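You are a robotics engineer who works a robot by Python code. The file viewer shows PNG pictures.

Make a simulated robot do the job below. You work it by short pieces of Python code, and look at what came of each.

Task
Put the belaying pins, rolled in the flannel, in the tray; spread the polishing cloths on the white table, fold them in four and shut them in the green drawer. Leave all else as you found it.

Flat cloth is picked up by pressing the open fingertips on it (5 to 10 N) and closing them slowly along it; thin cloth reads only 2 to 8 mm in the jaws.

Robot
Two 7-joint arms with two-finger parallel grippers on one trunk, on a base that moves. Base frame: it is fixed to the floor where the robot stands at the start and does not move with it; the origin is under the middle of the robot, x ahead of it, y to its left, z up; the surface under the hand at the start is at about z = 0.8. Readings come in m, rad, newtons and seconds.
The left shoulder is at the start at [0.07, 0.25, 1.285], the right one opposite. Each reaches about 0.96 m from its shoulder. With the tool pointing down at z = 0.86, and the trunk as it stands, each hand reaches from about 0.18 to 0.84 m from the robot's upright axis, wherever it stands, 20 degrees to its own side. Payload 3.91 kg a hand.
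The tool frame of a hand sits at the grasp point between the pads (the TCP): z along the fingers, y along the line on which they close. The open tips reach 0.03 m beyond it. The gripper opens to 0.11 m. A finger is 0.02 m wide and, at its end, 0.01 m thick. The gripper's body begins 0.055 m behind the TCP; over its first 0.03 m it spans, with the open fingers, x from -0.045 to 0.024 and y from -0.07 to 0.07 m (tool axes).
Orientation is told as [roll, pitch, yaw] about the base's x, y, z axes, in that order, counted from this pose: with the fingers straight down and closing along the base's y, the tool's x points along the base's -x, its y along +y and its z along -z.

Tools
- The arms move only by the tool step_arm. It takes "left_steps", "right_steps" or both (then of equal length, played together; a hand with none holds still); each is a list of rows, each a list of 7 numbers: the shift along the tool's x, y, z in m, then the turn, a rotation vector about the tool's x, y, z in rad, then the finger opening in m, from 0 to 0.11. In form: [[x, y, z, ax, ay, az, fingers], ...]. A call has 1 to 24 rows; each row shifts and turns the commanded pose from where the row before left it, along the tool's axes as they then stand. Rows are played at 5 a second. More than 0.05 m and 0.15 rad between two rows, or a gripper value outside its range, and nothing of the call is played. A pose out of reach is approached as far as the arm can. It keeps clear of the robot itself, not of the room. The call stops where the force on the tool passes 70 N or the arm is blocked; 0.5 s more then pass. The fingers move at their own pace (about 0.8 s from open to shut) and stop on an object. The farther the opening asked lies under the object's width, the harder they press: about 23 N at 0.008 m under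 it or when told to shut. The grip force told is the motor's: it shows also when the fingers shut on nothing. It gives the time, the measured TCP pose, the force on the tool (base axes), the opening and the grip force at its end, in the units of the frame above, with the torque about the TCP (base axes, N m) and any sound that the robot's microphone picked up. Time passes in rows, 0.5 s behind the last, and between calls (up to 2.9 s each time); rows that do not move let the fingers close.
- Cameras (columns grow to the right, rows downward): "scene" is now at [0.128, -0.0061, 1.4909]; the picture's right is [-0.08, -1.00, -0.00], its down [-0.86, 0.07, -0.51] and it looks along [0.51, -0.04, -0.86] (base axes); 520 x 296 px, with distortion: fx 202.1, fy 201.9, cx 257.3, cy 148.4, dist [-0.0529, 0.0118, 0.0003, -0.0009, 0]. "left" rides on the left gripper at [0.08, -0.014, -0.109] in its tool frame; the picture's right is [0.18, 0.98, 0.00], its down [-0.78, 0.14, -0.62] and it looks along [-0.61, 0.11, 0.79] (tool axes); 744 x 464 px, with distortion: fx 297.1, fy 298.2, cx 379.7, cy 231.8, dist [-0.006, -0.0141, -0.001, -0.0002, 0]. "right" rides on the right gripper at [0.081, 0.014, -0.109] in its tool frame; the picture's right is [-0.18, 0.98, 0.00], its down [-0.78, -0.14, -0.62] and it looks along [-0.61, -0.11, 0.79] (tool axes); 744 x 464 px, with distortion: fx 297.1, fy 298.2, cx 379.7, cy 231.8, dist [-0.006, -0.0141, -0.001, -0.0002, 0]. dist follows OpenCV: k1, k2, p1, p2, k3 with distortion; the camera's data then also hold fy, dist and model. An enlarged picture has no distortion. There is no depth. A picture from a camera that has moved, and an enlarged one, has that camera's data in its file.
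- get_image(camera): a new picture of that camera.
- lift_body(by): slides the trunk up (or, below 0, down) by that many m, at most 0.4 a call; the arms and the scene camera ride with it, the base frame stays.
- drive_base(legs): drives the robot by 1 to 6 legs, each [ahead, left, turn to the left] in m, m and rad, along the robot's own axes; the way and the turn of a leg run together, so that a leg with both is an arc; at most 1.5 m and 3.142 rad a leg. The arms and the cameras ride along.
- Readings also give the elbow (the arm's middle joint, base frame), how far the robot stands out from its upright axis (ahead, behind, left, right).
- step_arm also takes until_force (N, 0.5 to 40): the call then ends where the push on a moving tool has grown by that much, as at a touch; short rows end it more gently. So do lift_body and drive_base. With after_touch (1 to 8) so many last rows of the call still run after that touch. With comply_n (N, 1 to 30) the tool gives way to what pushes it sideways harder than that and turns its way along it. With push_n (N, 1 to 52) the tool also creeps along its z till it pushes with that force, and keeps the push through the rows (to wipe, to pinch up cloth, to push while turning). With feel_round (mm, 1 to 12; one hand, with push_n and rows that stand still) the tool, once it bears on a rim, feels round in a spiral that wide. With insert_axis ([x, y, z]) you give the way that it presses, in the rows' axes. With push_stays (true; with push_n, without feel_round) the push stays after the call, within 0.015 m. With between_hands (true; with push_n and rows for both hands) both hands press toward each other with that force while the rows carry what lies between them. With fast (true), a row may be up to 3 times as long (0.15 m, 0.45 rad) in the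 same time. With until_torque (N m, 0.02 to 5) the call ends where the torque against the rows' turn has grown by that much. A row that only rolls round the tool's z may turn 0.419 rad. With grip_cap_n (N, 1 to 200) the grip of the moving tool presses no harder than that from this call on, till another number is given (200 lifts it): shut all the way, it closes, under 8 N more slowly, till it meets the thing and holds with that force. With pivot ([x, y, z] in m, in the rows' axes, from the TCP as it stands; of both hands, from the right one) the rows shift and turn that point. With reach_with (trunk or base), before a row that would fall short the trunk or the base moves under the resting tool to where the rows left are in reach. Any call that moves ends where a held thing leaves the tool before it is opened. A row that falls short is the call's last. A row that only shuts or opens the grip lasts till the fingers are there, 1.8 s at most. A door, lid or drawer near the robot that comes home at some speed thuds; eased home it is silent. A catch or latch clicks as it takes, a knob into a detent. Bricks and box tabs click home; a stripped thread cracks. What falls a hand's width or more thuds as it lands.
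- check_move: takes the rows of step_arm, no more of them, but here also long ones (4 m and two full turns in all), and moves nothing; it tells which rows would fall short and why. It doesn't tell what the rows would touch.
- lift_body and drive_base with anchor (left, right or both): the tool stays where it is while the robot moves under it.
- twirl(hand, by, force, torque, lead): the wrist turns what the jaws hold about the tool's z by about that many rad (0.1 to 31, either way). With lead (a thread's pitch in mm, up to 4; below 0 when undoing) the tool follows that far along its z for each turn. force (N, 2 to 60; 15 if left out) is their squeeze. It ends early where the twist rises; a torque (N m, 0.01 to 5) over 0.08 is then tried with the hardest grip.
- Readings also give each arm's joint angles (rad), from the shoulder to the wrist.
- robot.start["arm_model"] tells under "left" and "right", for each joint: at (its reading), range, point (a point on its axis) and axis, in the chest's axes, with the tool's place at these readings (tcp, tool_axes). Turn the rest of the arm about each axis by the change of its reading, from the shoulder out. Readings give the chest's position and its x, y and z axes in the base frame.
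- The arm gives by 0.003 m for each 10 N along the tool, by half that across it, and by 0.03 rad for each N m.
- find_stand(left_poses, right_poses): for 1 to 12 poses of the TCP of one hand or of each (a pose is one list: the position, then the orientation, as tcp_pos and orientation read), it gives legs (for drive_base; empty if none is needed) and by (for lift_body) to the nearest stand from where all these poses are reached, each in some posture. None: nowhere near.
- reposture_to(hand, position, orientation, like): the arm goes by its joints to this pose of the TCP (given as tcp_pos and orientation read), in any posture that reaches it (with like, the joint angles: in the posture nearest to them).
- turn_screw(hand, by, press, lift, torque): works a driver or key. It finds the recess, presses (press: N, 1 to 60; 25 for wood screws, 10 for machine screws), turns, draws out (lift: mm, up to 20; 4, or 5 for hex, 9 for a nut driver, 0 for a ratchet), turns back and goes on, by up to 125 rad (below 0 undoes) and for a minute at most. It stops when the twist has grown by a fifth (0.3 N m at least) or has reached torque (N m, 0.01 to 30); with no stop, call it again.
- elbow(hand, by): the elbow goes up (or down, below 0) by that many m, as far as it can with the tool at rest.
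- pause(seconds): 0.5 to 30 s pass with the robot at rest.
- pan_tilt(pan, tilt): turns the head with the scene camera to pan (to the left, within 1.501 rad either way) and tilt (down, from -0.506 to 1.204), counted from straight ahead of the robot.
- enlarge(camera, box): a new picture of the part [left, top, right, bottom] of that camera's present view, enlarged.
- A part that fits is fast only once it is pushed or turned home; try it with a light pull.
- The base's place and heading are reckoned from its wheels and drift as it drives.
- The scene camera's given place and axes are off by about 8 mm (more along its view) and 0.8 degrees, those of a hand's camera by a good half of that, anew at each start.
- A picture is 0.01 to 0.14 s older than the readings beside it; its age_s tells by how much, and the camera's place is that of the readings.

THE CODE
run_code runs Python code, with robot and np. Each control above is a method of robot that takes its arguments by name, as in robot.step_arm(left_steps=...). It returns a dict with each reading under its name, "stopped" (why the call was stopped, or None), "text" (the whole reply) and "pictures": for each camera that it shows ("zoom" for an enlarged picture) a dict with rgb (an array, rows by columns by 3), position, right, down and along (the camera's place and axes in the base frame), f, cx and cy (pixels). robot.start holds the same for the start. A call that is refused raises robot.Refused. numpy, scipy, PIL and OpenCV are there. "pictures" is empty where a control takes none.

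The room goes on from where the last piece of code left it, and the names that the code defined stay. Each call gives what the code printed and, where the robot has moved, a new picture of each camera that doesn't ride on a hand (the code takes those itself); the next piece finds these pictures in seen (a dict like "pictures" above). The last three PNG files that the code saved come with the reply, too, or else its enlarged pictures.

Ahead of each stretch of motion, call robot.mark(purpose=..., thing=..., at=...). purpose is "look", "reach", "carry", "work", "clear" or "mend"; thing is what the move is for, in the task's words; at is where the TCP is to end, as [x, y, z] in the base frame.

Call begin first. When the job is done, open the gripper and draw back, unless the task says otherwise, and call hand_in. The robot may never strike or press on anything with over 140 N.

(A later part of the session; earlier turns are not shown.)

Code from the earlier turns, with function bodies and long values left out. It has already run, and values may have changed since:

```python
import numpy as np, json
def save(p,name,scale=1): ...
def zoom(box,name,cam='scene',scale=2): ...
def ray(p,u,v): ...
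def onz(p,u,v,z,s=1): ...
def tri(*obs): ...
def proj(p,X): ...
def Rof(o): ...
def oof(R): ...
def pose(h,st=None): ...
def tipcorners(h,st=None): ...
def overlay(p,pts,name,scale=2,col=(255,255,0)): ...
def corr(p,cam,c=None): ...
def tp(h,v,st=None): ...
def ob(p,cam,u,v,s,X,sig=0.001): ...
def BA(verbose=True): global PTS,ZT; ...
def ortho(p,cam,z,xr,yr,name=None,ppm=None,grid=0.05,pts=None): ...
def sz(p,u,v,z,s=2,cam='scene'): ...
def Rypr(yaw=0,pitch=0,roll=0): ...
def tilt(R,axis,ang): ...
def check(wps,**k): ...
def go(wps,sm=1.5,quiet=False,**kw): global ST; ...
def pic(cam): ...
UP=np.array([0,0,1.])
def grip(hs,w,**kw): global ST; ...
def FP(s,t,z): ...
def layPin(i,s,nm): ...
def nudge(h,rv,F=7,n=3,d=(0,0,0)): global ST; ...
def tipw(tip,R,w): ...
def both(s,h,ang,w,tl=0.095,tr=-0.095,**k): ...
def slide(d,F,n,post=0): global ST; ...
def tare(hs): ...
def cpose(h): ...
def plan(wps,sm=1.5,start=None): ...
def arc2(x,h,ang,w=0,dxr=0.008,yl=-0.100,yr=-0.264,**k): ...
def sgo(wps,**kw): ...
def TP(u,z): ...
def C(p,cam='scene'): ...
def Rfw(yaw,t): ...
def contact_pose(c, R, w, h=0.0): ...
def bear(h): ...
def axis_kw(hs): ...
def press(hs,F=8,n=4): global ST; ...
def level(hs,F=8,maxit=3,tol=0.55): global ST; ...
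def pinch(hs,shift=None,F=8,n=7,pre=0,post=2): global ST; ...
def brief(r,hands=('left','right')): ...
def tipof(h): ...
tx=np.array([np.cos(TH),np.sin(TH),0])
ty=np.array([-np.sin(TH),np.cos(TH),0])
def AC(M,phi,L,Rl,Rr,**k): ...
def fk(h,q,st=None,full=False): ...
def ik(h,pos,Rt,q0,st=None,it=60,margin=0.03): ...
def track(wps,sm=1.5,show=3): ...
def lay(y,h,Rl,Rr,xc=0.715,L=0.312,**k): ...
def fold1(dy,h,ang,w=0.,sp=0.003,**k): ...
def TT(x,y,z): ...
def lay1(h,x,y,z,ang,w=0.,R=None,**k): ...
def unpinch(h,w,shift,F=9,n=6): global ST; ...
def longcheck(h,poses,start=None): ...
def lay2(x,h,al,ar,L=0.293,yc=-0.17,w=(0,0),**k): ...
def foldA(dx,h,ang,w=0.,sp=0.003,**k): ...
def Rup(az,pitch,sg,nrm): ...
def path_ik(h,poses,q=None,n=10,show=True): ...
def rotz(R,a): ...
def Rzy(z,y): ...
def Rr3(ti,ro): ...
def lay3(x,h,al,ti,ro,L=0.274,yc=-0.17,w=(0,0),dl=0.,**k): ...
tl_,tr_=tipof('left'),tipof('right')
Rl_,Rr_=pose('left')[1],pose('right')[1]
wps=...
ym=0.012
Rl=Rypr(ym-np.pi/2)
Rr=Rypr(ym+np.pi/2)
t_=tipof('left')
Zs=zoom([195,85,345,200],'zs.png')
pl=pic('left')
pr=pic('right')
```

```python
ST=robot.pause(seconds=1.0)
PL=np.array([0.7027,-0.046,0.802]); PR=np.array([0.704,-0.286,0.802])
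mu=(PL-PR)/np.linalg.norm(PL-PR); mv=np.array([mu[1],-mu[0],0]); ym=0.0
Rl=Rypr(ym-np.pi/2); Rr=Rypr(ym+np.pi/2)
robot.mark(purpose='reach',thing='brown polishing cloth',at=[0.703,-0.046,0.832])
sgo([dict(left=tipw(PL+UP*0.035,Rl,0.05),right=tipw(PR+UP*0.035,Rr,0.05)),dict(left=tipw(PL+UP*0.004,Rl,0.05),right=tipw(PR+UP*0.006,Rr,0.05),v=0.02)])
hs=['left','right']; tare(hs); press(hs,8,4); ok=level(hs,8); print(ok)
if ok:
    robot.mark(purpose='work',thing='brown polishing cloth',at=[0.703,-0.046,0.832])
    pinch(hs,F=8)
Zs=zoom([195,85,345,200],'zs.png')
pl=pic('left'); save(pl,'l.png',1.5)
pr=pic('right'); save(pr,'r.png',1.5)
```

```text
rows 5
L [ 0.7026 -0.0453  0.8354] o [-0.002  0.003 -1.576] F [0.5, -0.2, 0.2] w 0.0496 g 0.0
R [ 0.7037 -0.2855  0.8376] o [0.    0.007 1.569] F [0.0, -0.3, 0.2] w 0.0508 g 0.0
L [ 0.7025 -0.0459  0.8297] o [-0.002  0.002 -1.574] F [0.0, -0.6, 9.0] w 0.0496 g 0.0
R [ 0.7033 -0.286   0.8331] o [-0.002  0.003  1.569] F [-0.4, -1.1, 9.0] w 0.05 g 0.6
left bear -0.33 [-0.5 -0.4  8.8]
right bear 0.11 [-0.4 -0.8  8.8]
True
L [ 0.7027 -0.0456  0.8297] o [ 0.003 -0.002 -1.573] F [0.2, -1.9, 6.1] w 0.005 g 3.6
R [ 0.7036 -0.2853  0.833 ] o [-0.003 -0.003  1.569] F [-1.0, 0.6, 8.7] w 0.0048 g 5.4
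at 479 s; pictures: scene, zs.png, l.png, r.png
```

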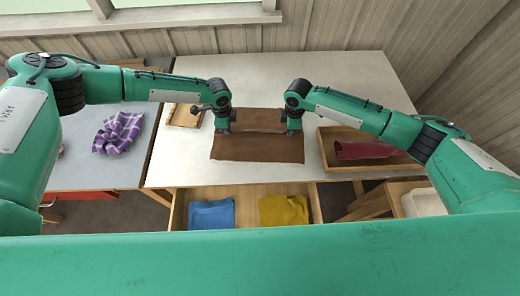

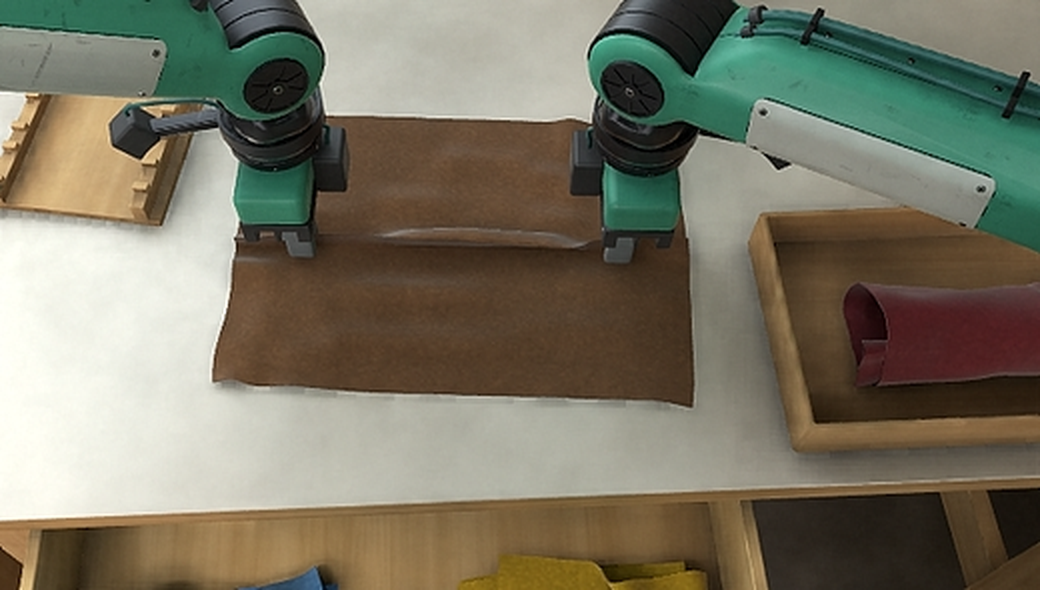

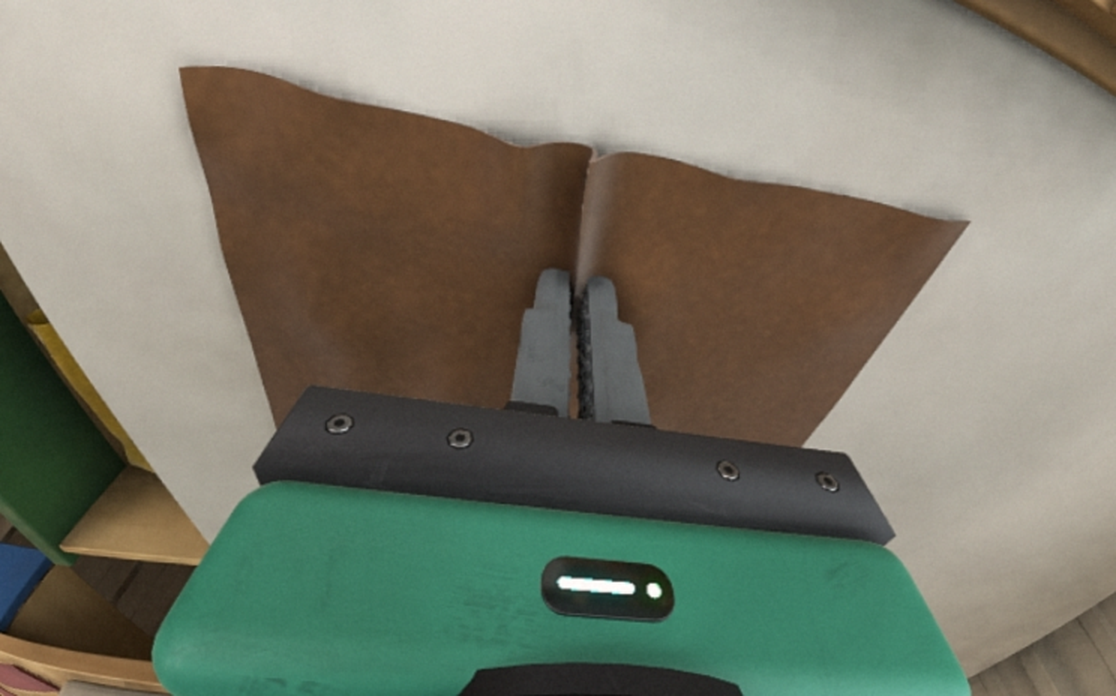

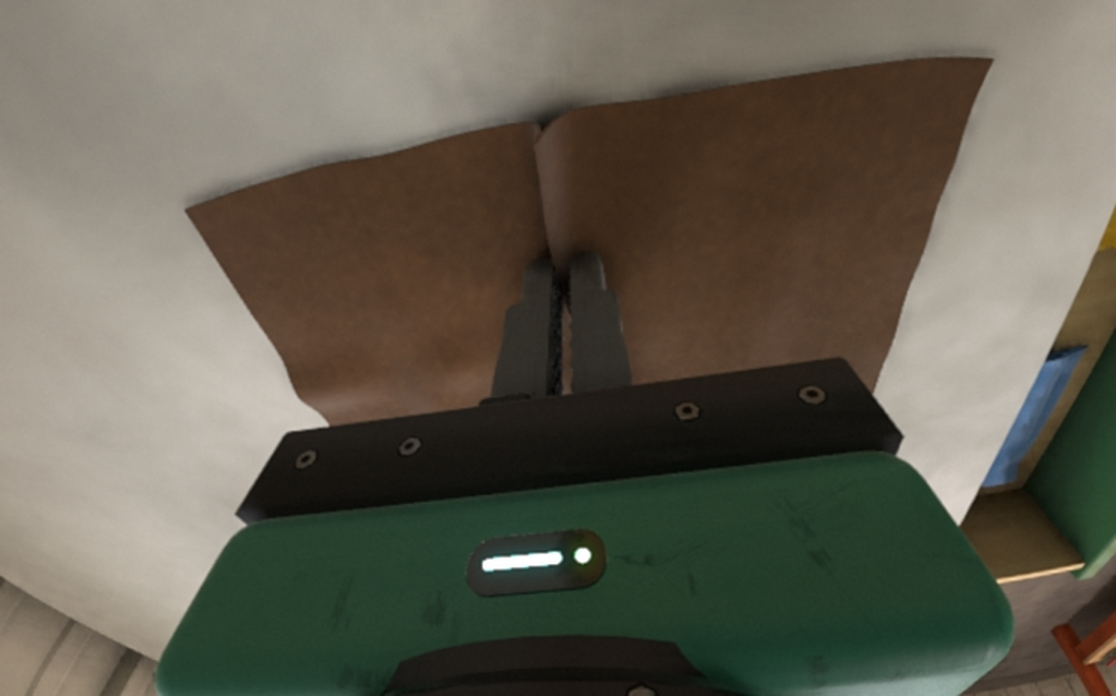

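```python
r=sgo([foldA(0,0.004,0,sp=0,n=3),foldA(0.001,0.018,0,sp=0.001,n=2)])
pl=pic('left'); save(pl,'l.png',1.5)
pr=pic('right'); save(pr,'r.png',1.5)
```

```text
rows 7
L [ 0.7037 -0.0458  0.848 ] o [ 0.002 -0.002 -1.574] F [0.3, -0.5, 0.1] w 0.0021 g 22.6
R [ 0.7054 -0.2869  0.8493] o [0.    0.003 1.574] F [-0.4, -0.4, -0.4] w 0.0021 g 22.6
at 481 s; pictures: scene, l.png, r.png
```

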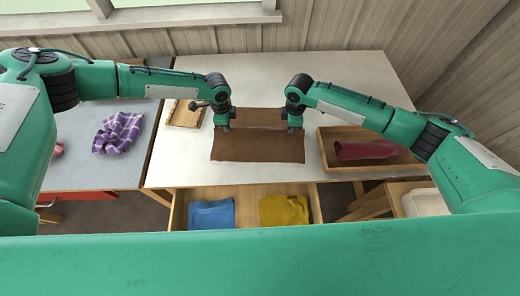

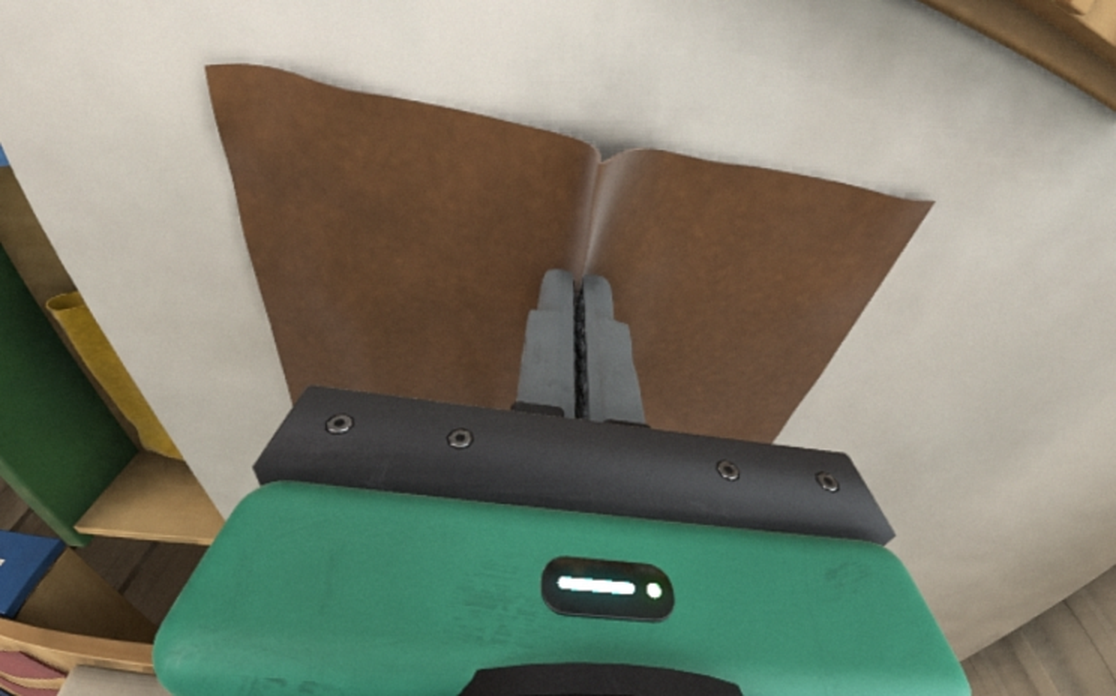

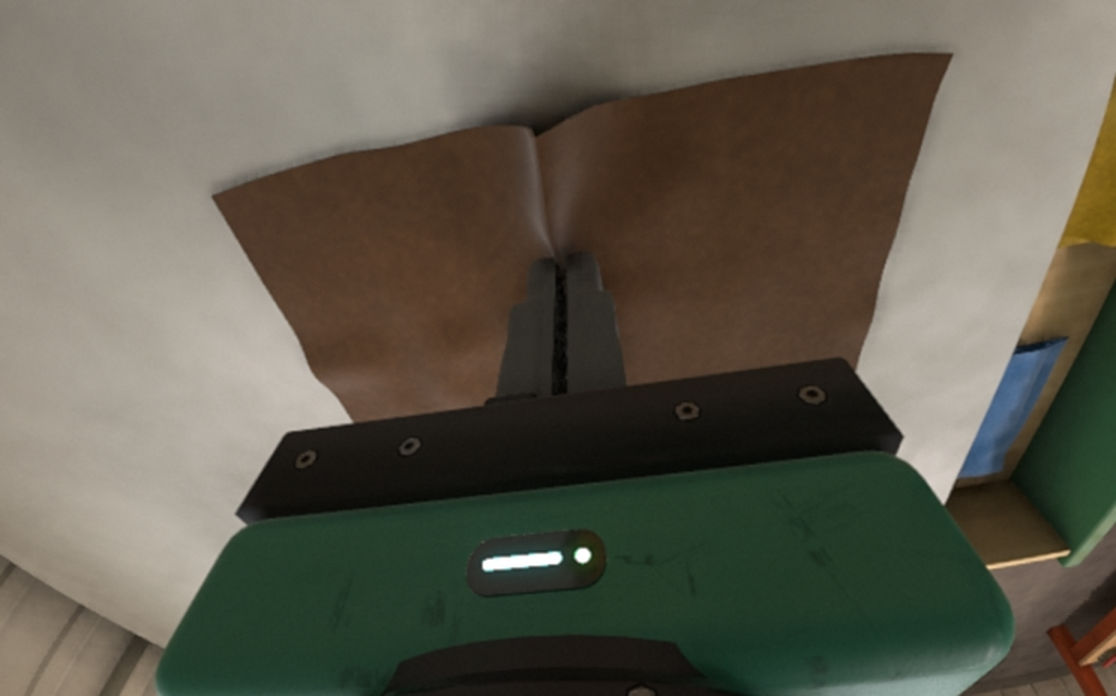

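```python
wA=[foldA(0.01,0.09,0,v=0.03),foldA(0.035,0.148,0.05,v=0.025)]
wB=[foldA(0.02,0.135,0.15,v=0.02),foldA(-0.02,0.10,0.3,v=0.02),foldA(-0.07,0.05,0.5,v=0.02),foldA(-0.108,0.02,0.6,v=0.018),foldA(-0.12,0.012,0.62,v=0.015)]
path_ik('right',[w['right'] for w in wA+wB])
robot.mark(purpose='work',thing='brown polishing cloth',at=[float(x) for x in wB[-1]['left'][0]])
sgo(wA)
Zs=zoom([195,60,345,175],'zs.png')
pl=pic('left'); save(pl,'l.png',1.5)
pr=pic('right'); save(pr,'r.png',1.5)
```

```text
[ 1.    0.56 -1.22  1.65  1.09 -1.62 -0.51] 0.0001 elbow [ 0.52 -0.6   1.1 ] wrist [ 0.71 -0.29  1.11]
[ 1.08  0.56 -1.18  1.66  1.12 -1.68 -0.51] 0.0 elbow [ 0.53 -0.6   1.13] wrist [ 0.73 -0.29  1.17]
[ 1.04  0.6  -1.21  1.77  1.02 -1.63 -0.44] 0.0 elbow [ 0.52 -0.61  1.12] wrist [ 0.69 -0.29  1.15]
[ 0.94  0.66 -1.28  1.95  0.79 -1.55 -0.3 ] 0.0002 elbow [ 0.49 -0.64  1.1 ] wrist [ 0.62 -0.29  1.11]
[ 0.79  0.7  -1.4   2.09  0.4  -1.48 -0.13] 0.0003 elbow [ 0.46 -0.65  1.06] wrist [ 0.53 -0.29  1.05]
[ 0.69  0.7  -1.49  2.13  0.15 -1.47 -0.02] 0.0001 elbow [ 0.43 -0.65  1.04] wrist [ 0.47 -0.29  1.  ]
[ 0.67  0.7  -1.51  2.14  0.08 -1.47  0.  ] 0.0 elbow [ 0.42 -0.66  1.04] wrist [ 0.46 -0.29  0.99]
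rows 7
L [ 0.7374 -0.0444  0.9779] o [ 0.044  0.008 -1.566] F [0.5, -0.6, 0.0] w 0.0021 g 22.6
R [ 0.7379 -0.2872  0.9798] o [-0.043  0.002  1.573] F [-0.2, 0.0, -0.2] w 0.0021 g 22.6
at 484 s; pictures: scene, zs.png, l.png, r.png
```

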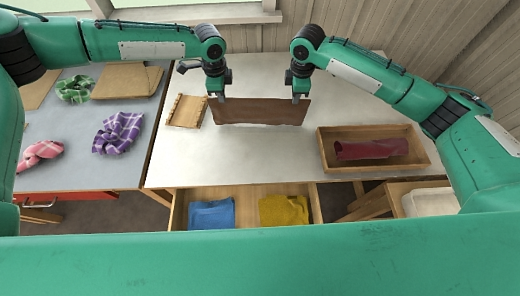

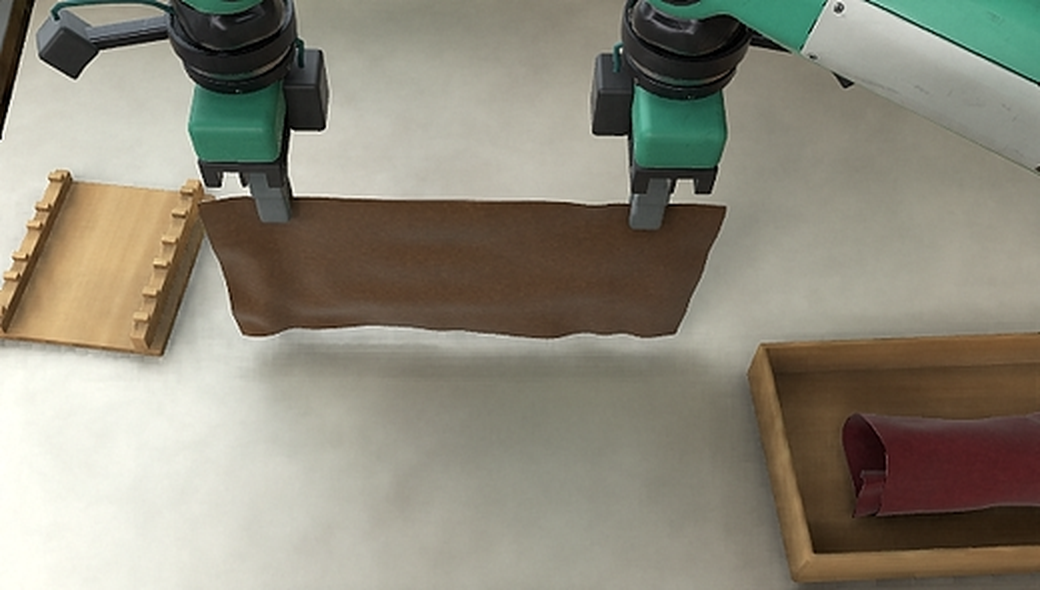

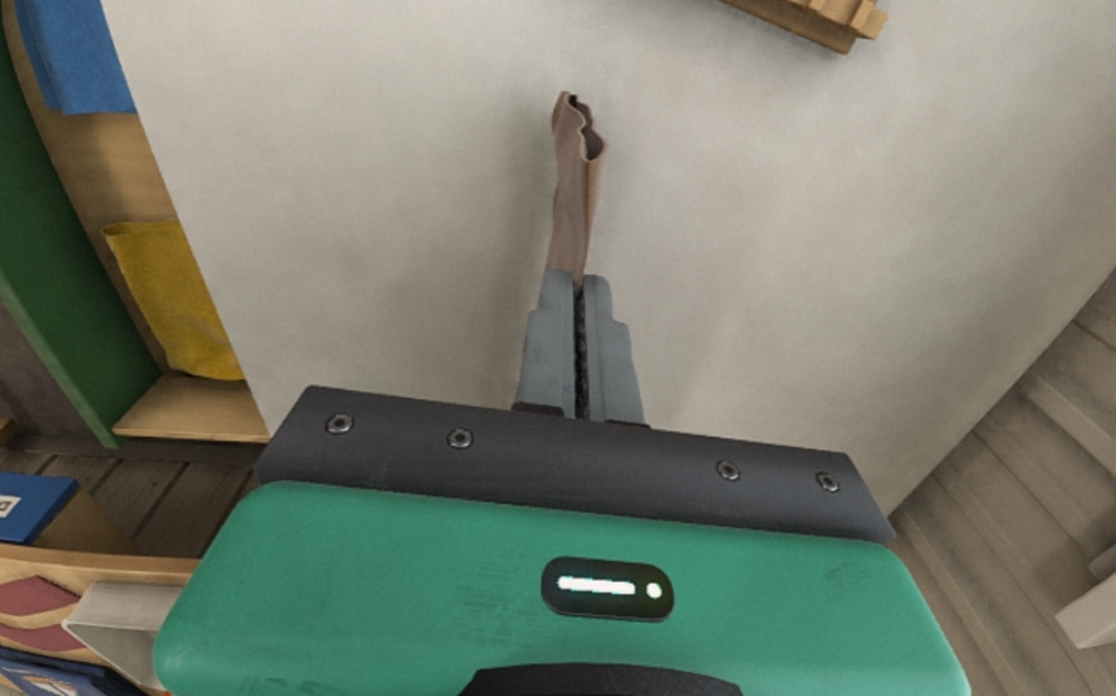

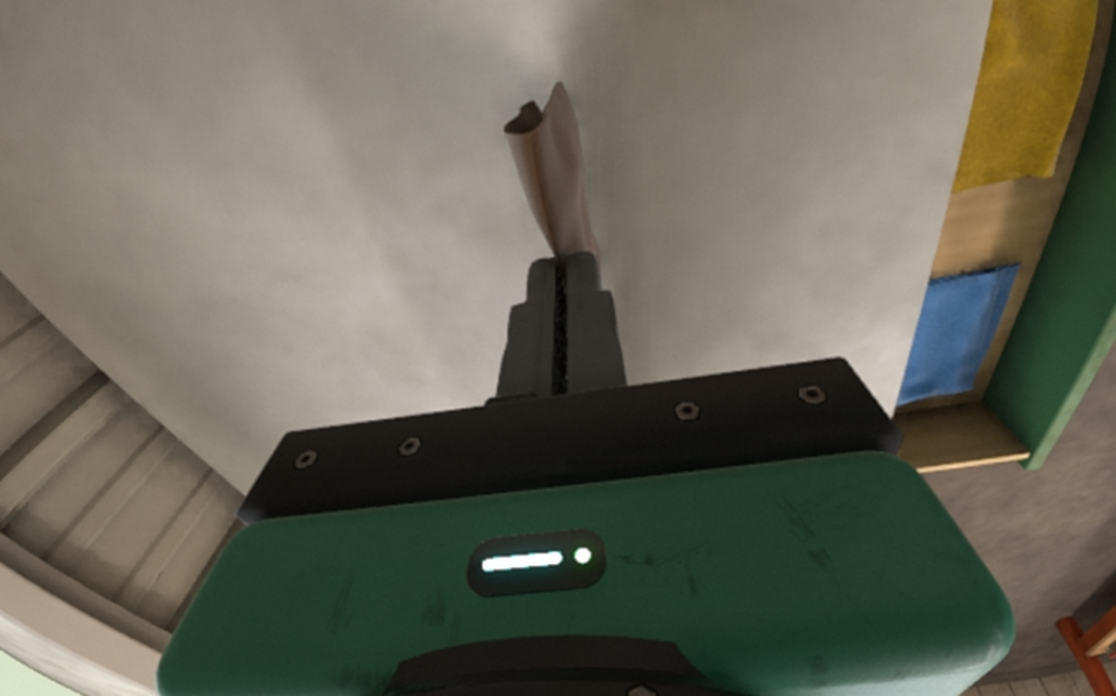

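```python
sgo(wB)
robot.mark(purpose='clear',thing='brown polishing cloth',at=[0.615,-0.115,0.96])
wps=[foldA(-0.122,0.014,0.62,w=0.014,n=2),foldA(-0.148,0.032,0.62,w=0.016,v=0.015),
     dict(left=tipw([0.565,-0.05,0.89],tilt(Rypr(-1.05),mu,-0.35),0.04),right=tipw([0.56,-0.34,0.90],tilt(Rr,mu,-0.5),0.03)),
     dict(left=tipw([0.615,-0.115,0.93],Rypr(0.0),0.07),right=tipw([0.57,-0.50,0.96],tilt(Rr,mu,-0.4),0.032))]
sgo(wps)
Zs=zoom([195,85,345,200],'zs.png')
ortho(Zs,'scene',0.803,[0.50,0.80],[-0.42,0.08],'yo.png')
pl=pic('left'); save(pl,'l.png',1.5)
ortho(pl,'left',0.803,[0.50,0.80],[-0.42,0.08],'yo2.png')
```

```text
rows 14
L [ 0.5642 -0.0458  0.8357] o [ 0.625  0.004 -1.569] F [0.4, -0.7, 0.5] w 0.0021 g 23.1
R [ 0.5666 -0.2882  0.8382] o [-0.625 -0.002  1.567] F [0.5, 0.2, 0.0] w 0.0021 g 22.7
rows 18
L [ 0.6162 -0.1142  0.9596] o [0. 0. 0.] F [0.6, -0.2, 0.4] w 0.0689 g 0.1
R [ 0.5594 -0.4997  0.9863] o [-0.4   -0.005  1.578] F [0.0, -0.4, 0.3] w 0.0317 g 0.1
at 492 s; pictures: scene, yo.png, l.png, yo2.png
```

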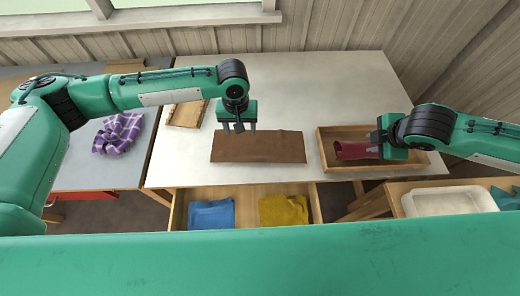

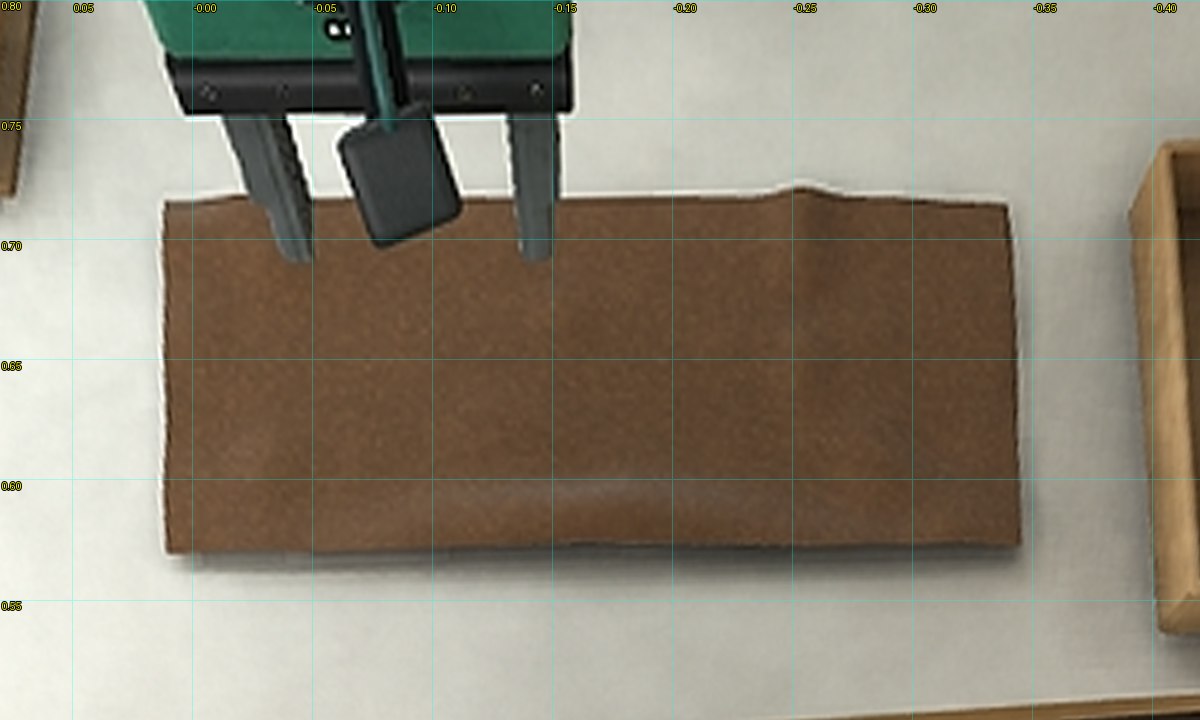

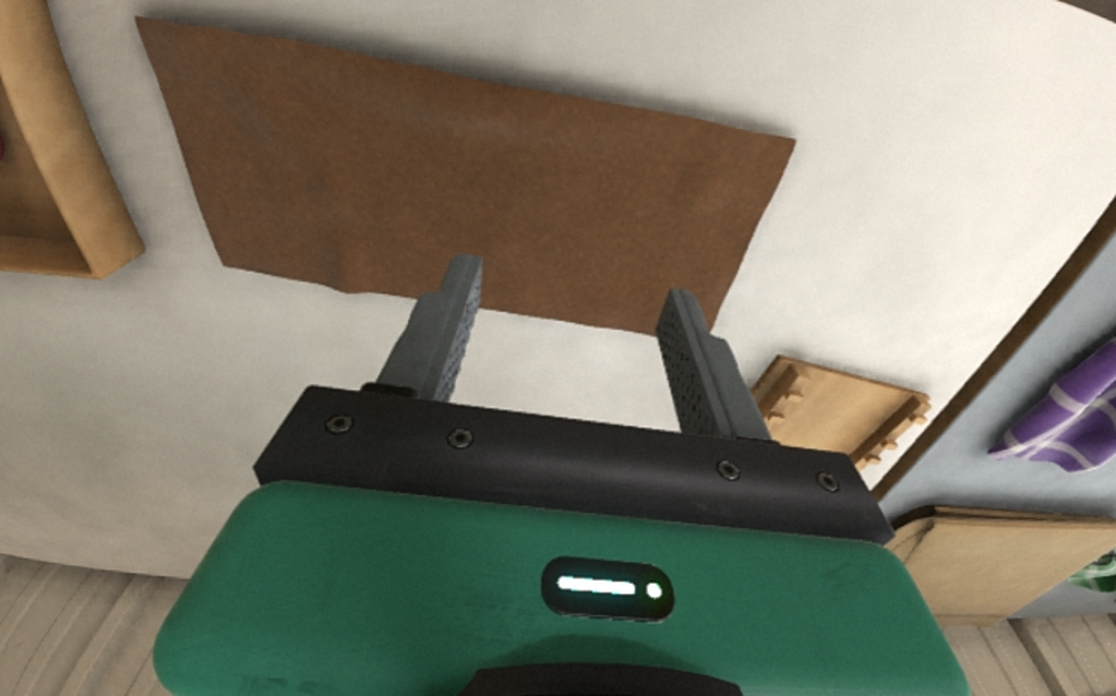

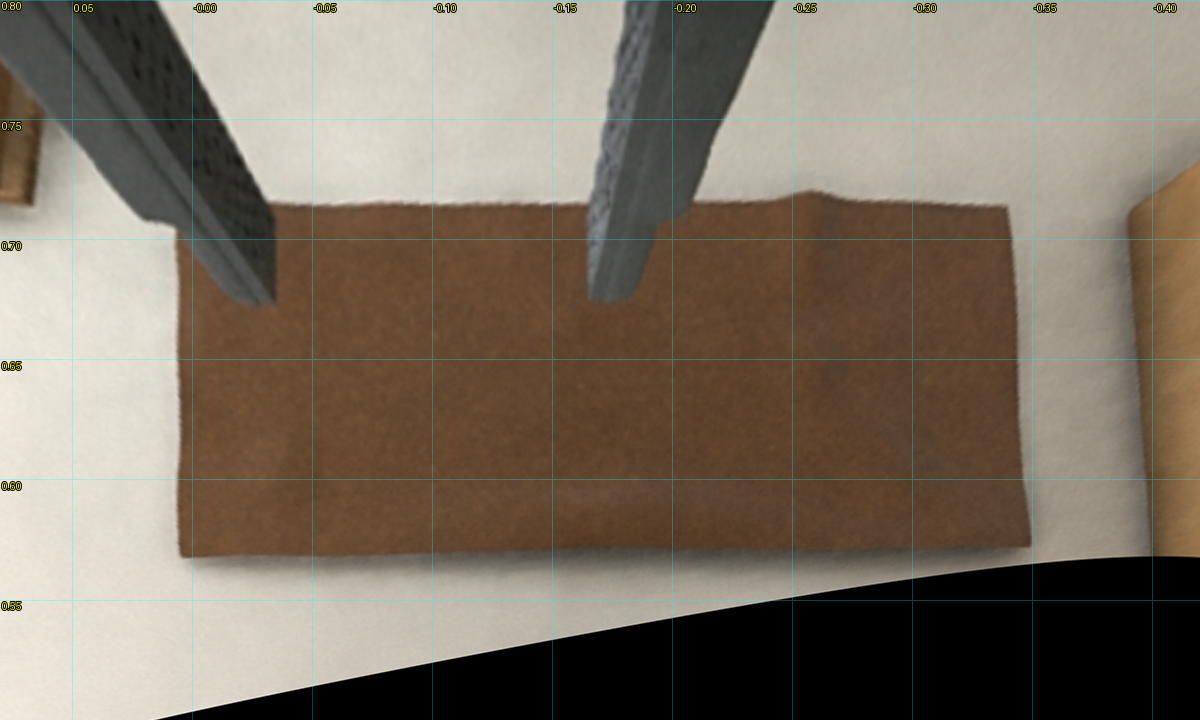

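```python
P2=np.array([0.642,-0.168,0.803]); R2=Rypr(0.008)
robot.mark(purpose='reach',thing='brown polishing cloth',at=[0.642,-0.168,0.833])
sgo([dict(left=tipw(P2+UP*0.04,R2,0.07)),dict(left=tipw(P2+UP*0.005,R2,0.07),v=0.02)])
hs=['left']; tare(hs); press(hs,9,4); ok=level(hs,9); print(ok)
if ok:
    robot.mark(purpose='work',thing='brown polishing cloth',at=[0.642,-0.168,0.833])
    pinch(hs,F=9,n=9)
Zs=zoom([195,85,345,200],'zs.png')
pl=pic('left'); save(pl,'l.png',1.5)
```

```text
rows 6
L [ 0.641  -0.1679  0.8377] o [-0.002  0.003  0.009] F [0.5, -0.7, 0.7] w 0.0689 g 0.0
L [ 0.6413 -0.1682  0.8308] o [0.   0.   0.01] F [-0.2, 0.4, 9.0] w 0.0689 g 0.2
left bear 0.18 [-0.7  1.1  8.3]
True
L [ 0.6417 -0.1692  0.8307] o [ 0.    -0.004  0.007] F [1.4, -1.5, 9.0] w 0.0069 g 6.6
at 503 s; pictures: scene, zs.png, l.png
```

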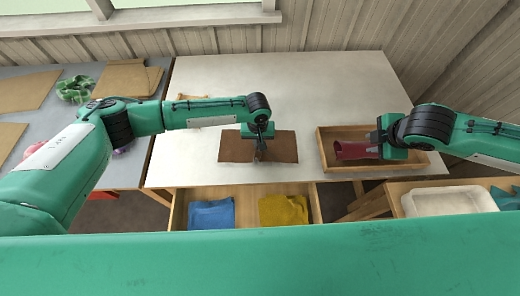

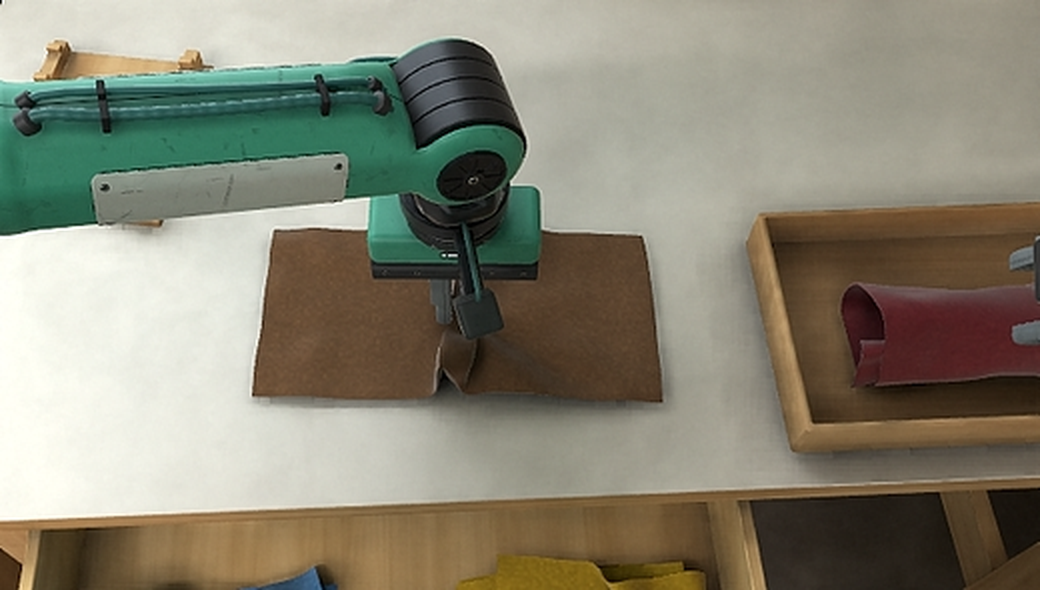

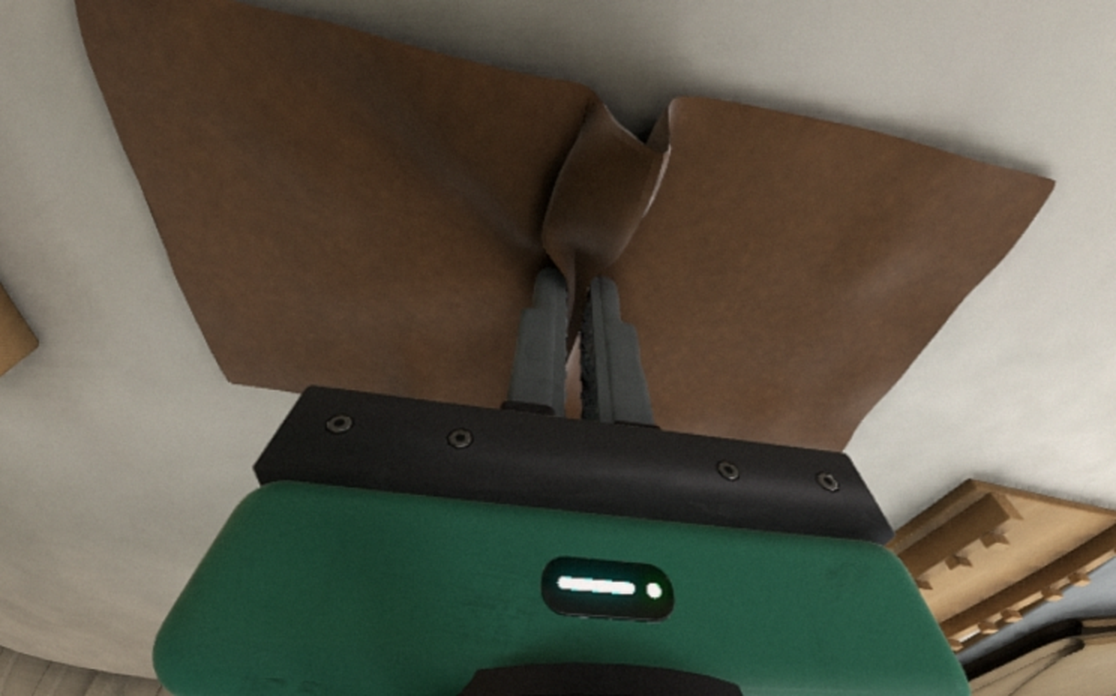

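```python
t0=tipof('left')
wA=[dict(left=tipw([t0[0],t0[1],0.804],R2,0),n=3),dict(left=tipw([0.642,-0.175,0.90],Rypr(0.04),0),v=0.03),lay1('left',0.64,-0.225,0.975,0.0,v=0.025),lay1('left',0.64,-0.26,0.975,0.0,v=0.02)]
robot.mark(purpose='work',thing='brown polishing cloth',at=[0.635,-0.04,0.84])
sgo(wA)
Zs=zoom([215,70,365,185],'zs.png')
pl=pic('left'); save(pl,'l.png',1.5)
pr=pic('right'); save(pr,'r.png',1.5)
```

```text
rows 14
L [ 0.6467 -0.259   1.0051] o [0.002 0.007 0.061] F [0.8, -0.3, -0.3] w 0.0065 g 6.8
at 507 s; pictures: scene, zs.png, l.png, r.png
```

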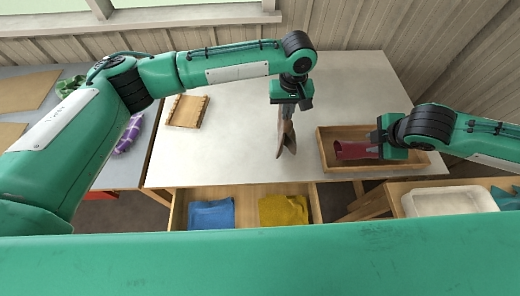

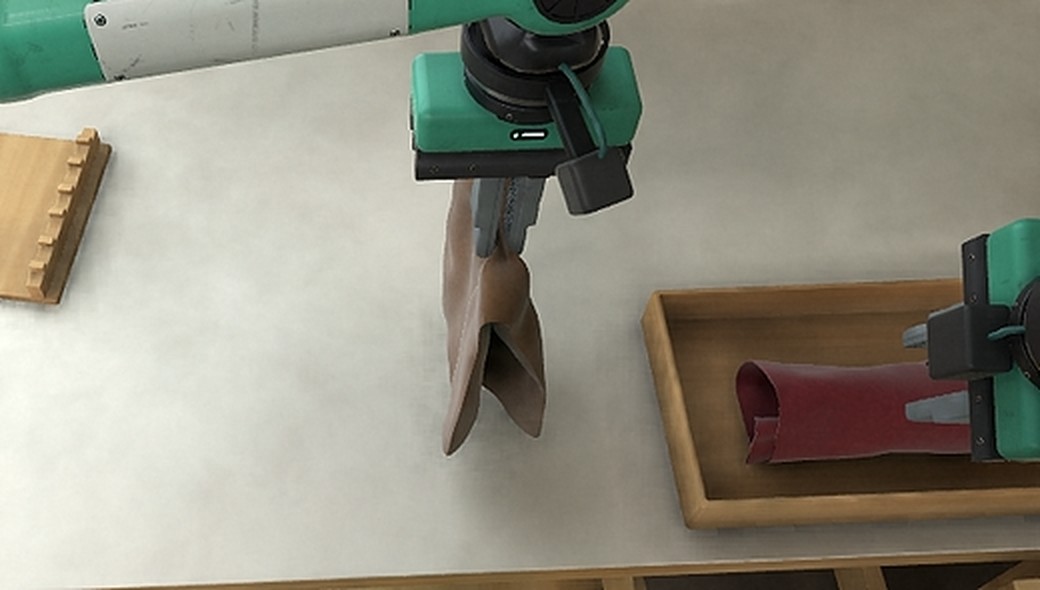

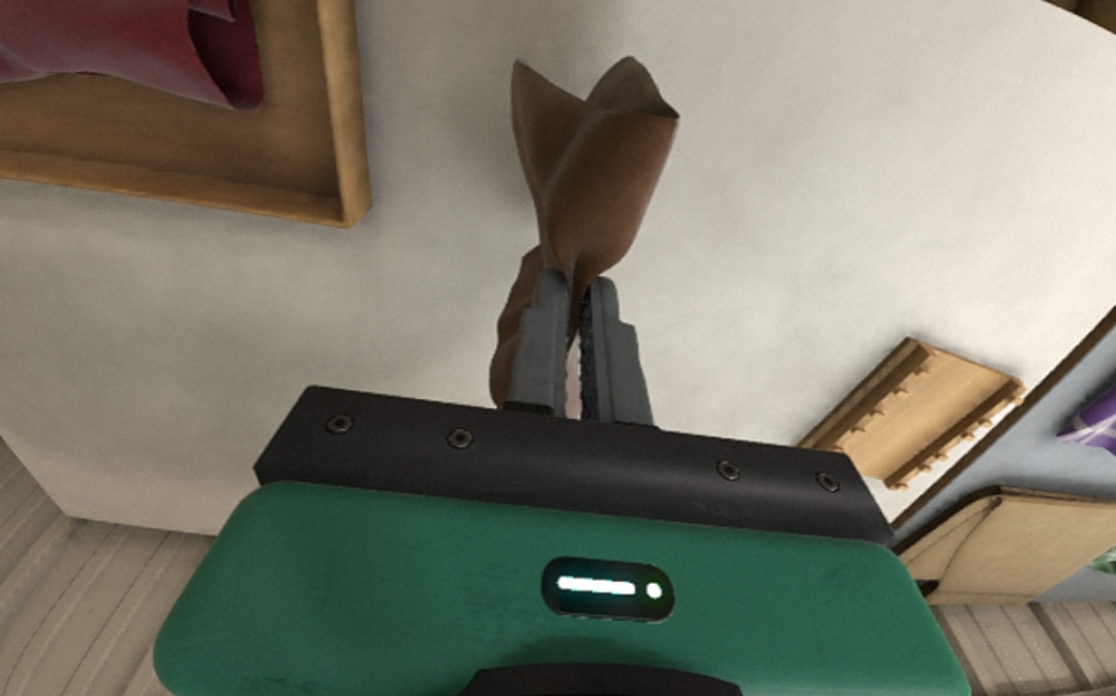

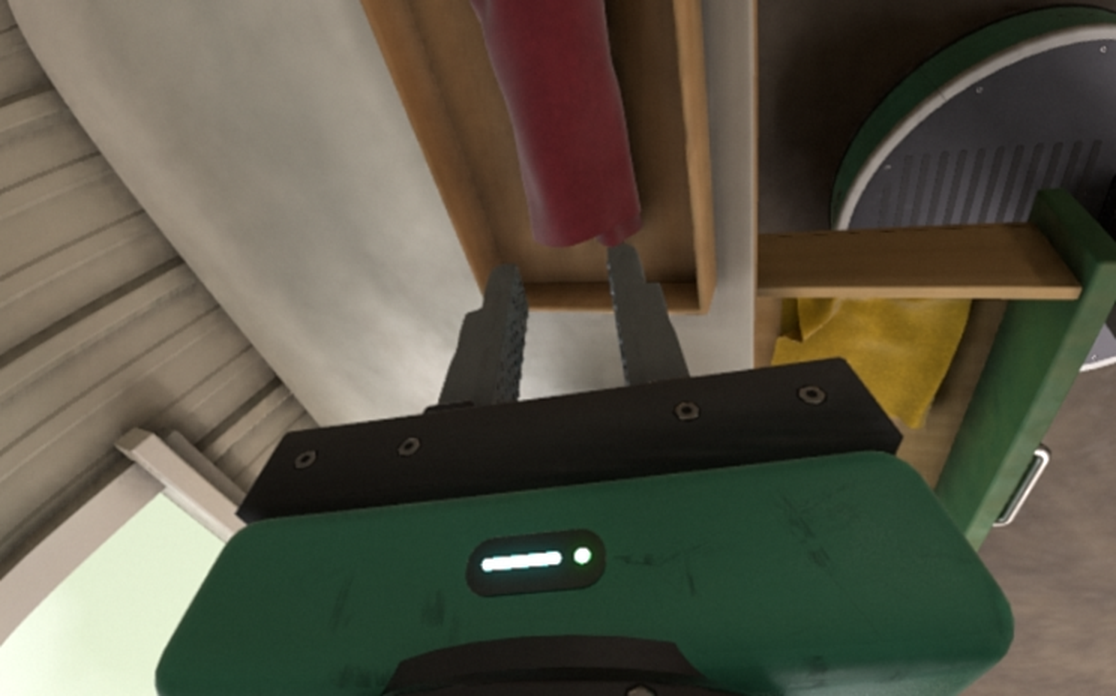

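```python
wB=[lay1('left',0.64,-0.25,0.952,-0.05,v=0.02),lay1('left',0.64,-0.19,0.925,-0.2,v=0.02),lay1('left',0.64,-0.125,0.865,-0.42,v=0.02),lay1('left',0.64,-0.075,0.826,-0.55,v=0.018),lay1('left',0.64,-0.045,0.814,-0.58,v=0.015)]
sgo(wB)
Z2=zoom([195,115,280,175],'zs.png')
pl=pic('left'); save(pl,'l.png',1.5)
```

```text
rows 17
L [ 0.6302 -0.0299  0.839 ] o [-0.581  0.002  0.067] F [0.5, -0.9, 0.2] w 0.0063 g 5.9
at 513 s; pictures: scene, zs.png, l.png
```

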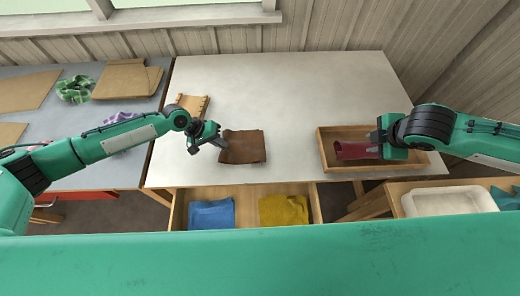

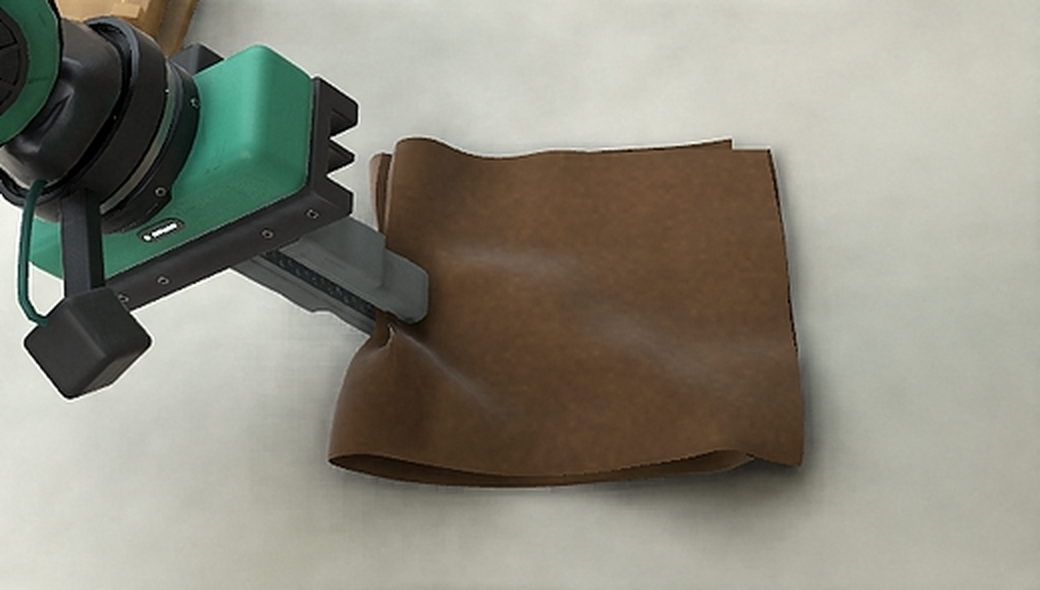

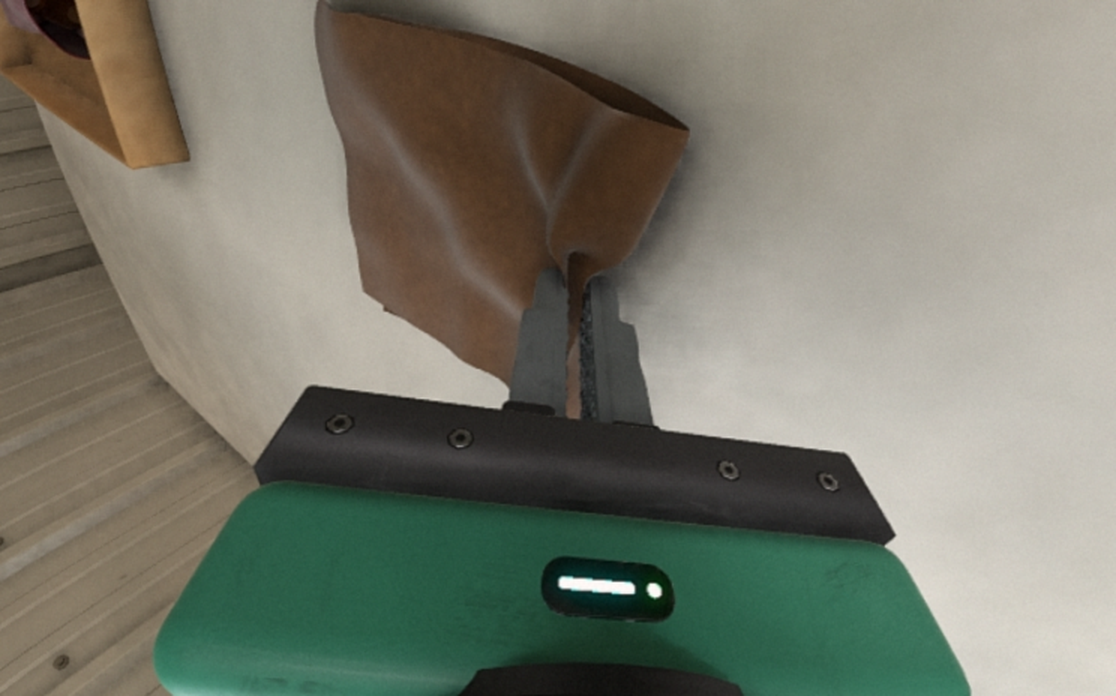

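```python
robot.mark(purpose='clear',thing='brown polishing cloth',at=[0.63,-0.03,0.89])
sgo([lay1('left',0.64,-0.039,0.816,-0.52,w=0.018,n=2),lay1('left',0.64,-0.02,0.832,-0.35,w=0.04,n=2),lay1('left',0.64,-0.028,0.86,-0.065,w=0.05,v=0.02)])
Z2=zoom([195,115,280,175],'zs.png')
ortho(Z2,'scene',0.806,[0.53,0.75],[-0.25,0.05],'yo.png',grid=0.02)
pl=pic('left'); save(pl,'l.png',1.5)
ortho(pl,'left',0.806,[0.53,0.75],[-0.25,0.05],'yo2.png',grid=0.02)
```

```text
rows 8
L [ 0.6311 -0.0255  0.8902] o [-0.067 -0.002  0.064] F [0.6, -0.4, 0.1] w 0.0487 g 0.1
at 515 s; pictures: scene, yo.png, l.png, yo2.png
```

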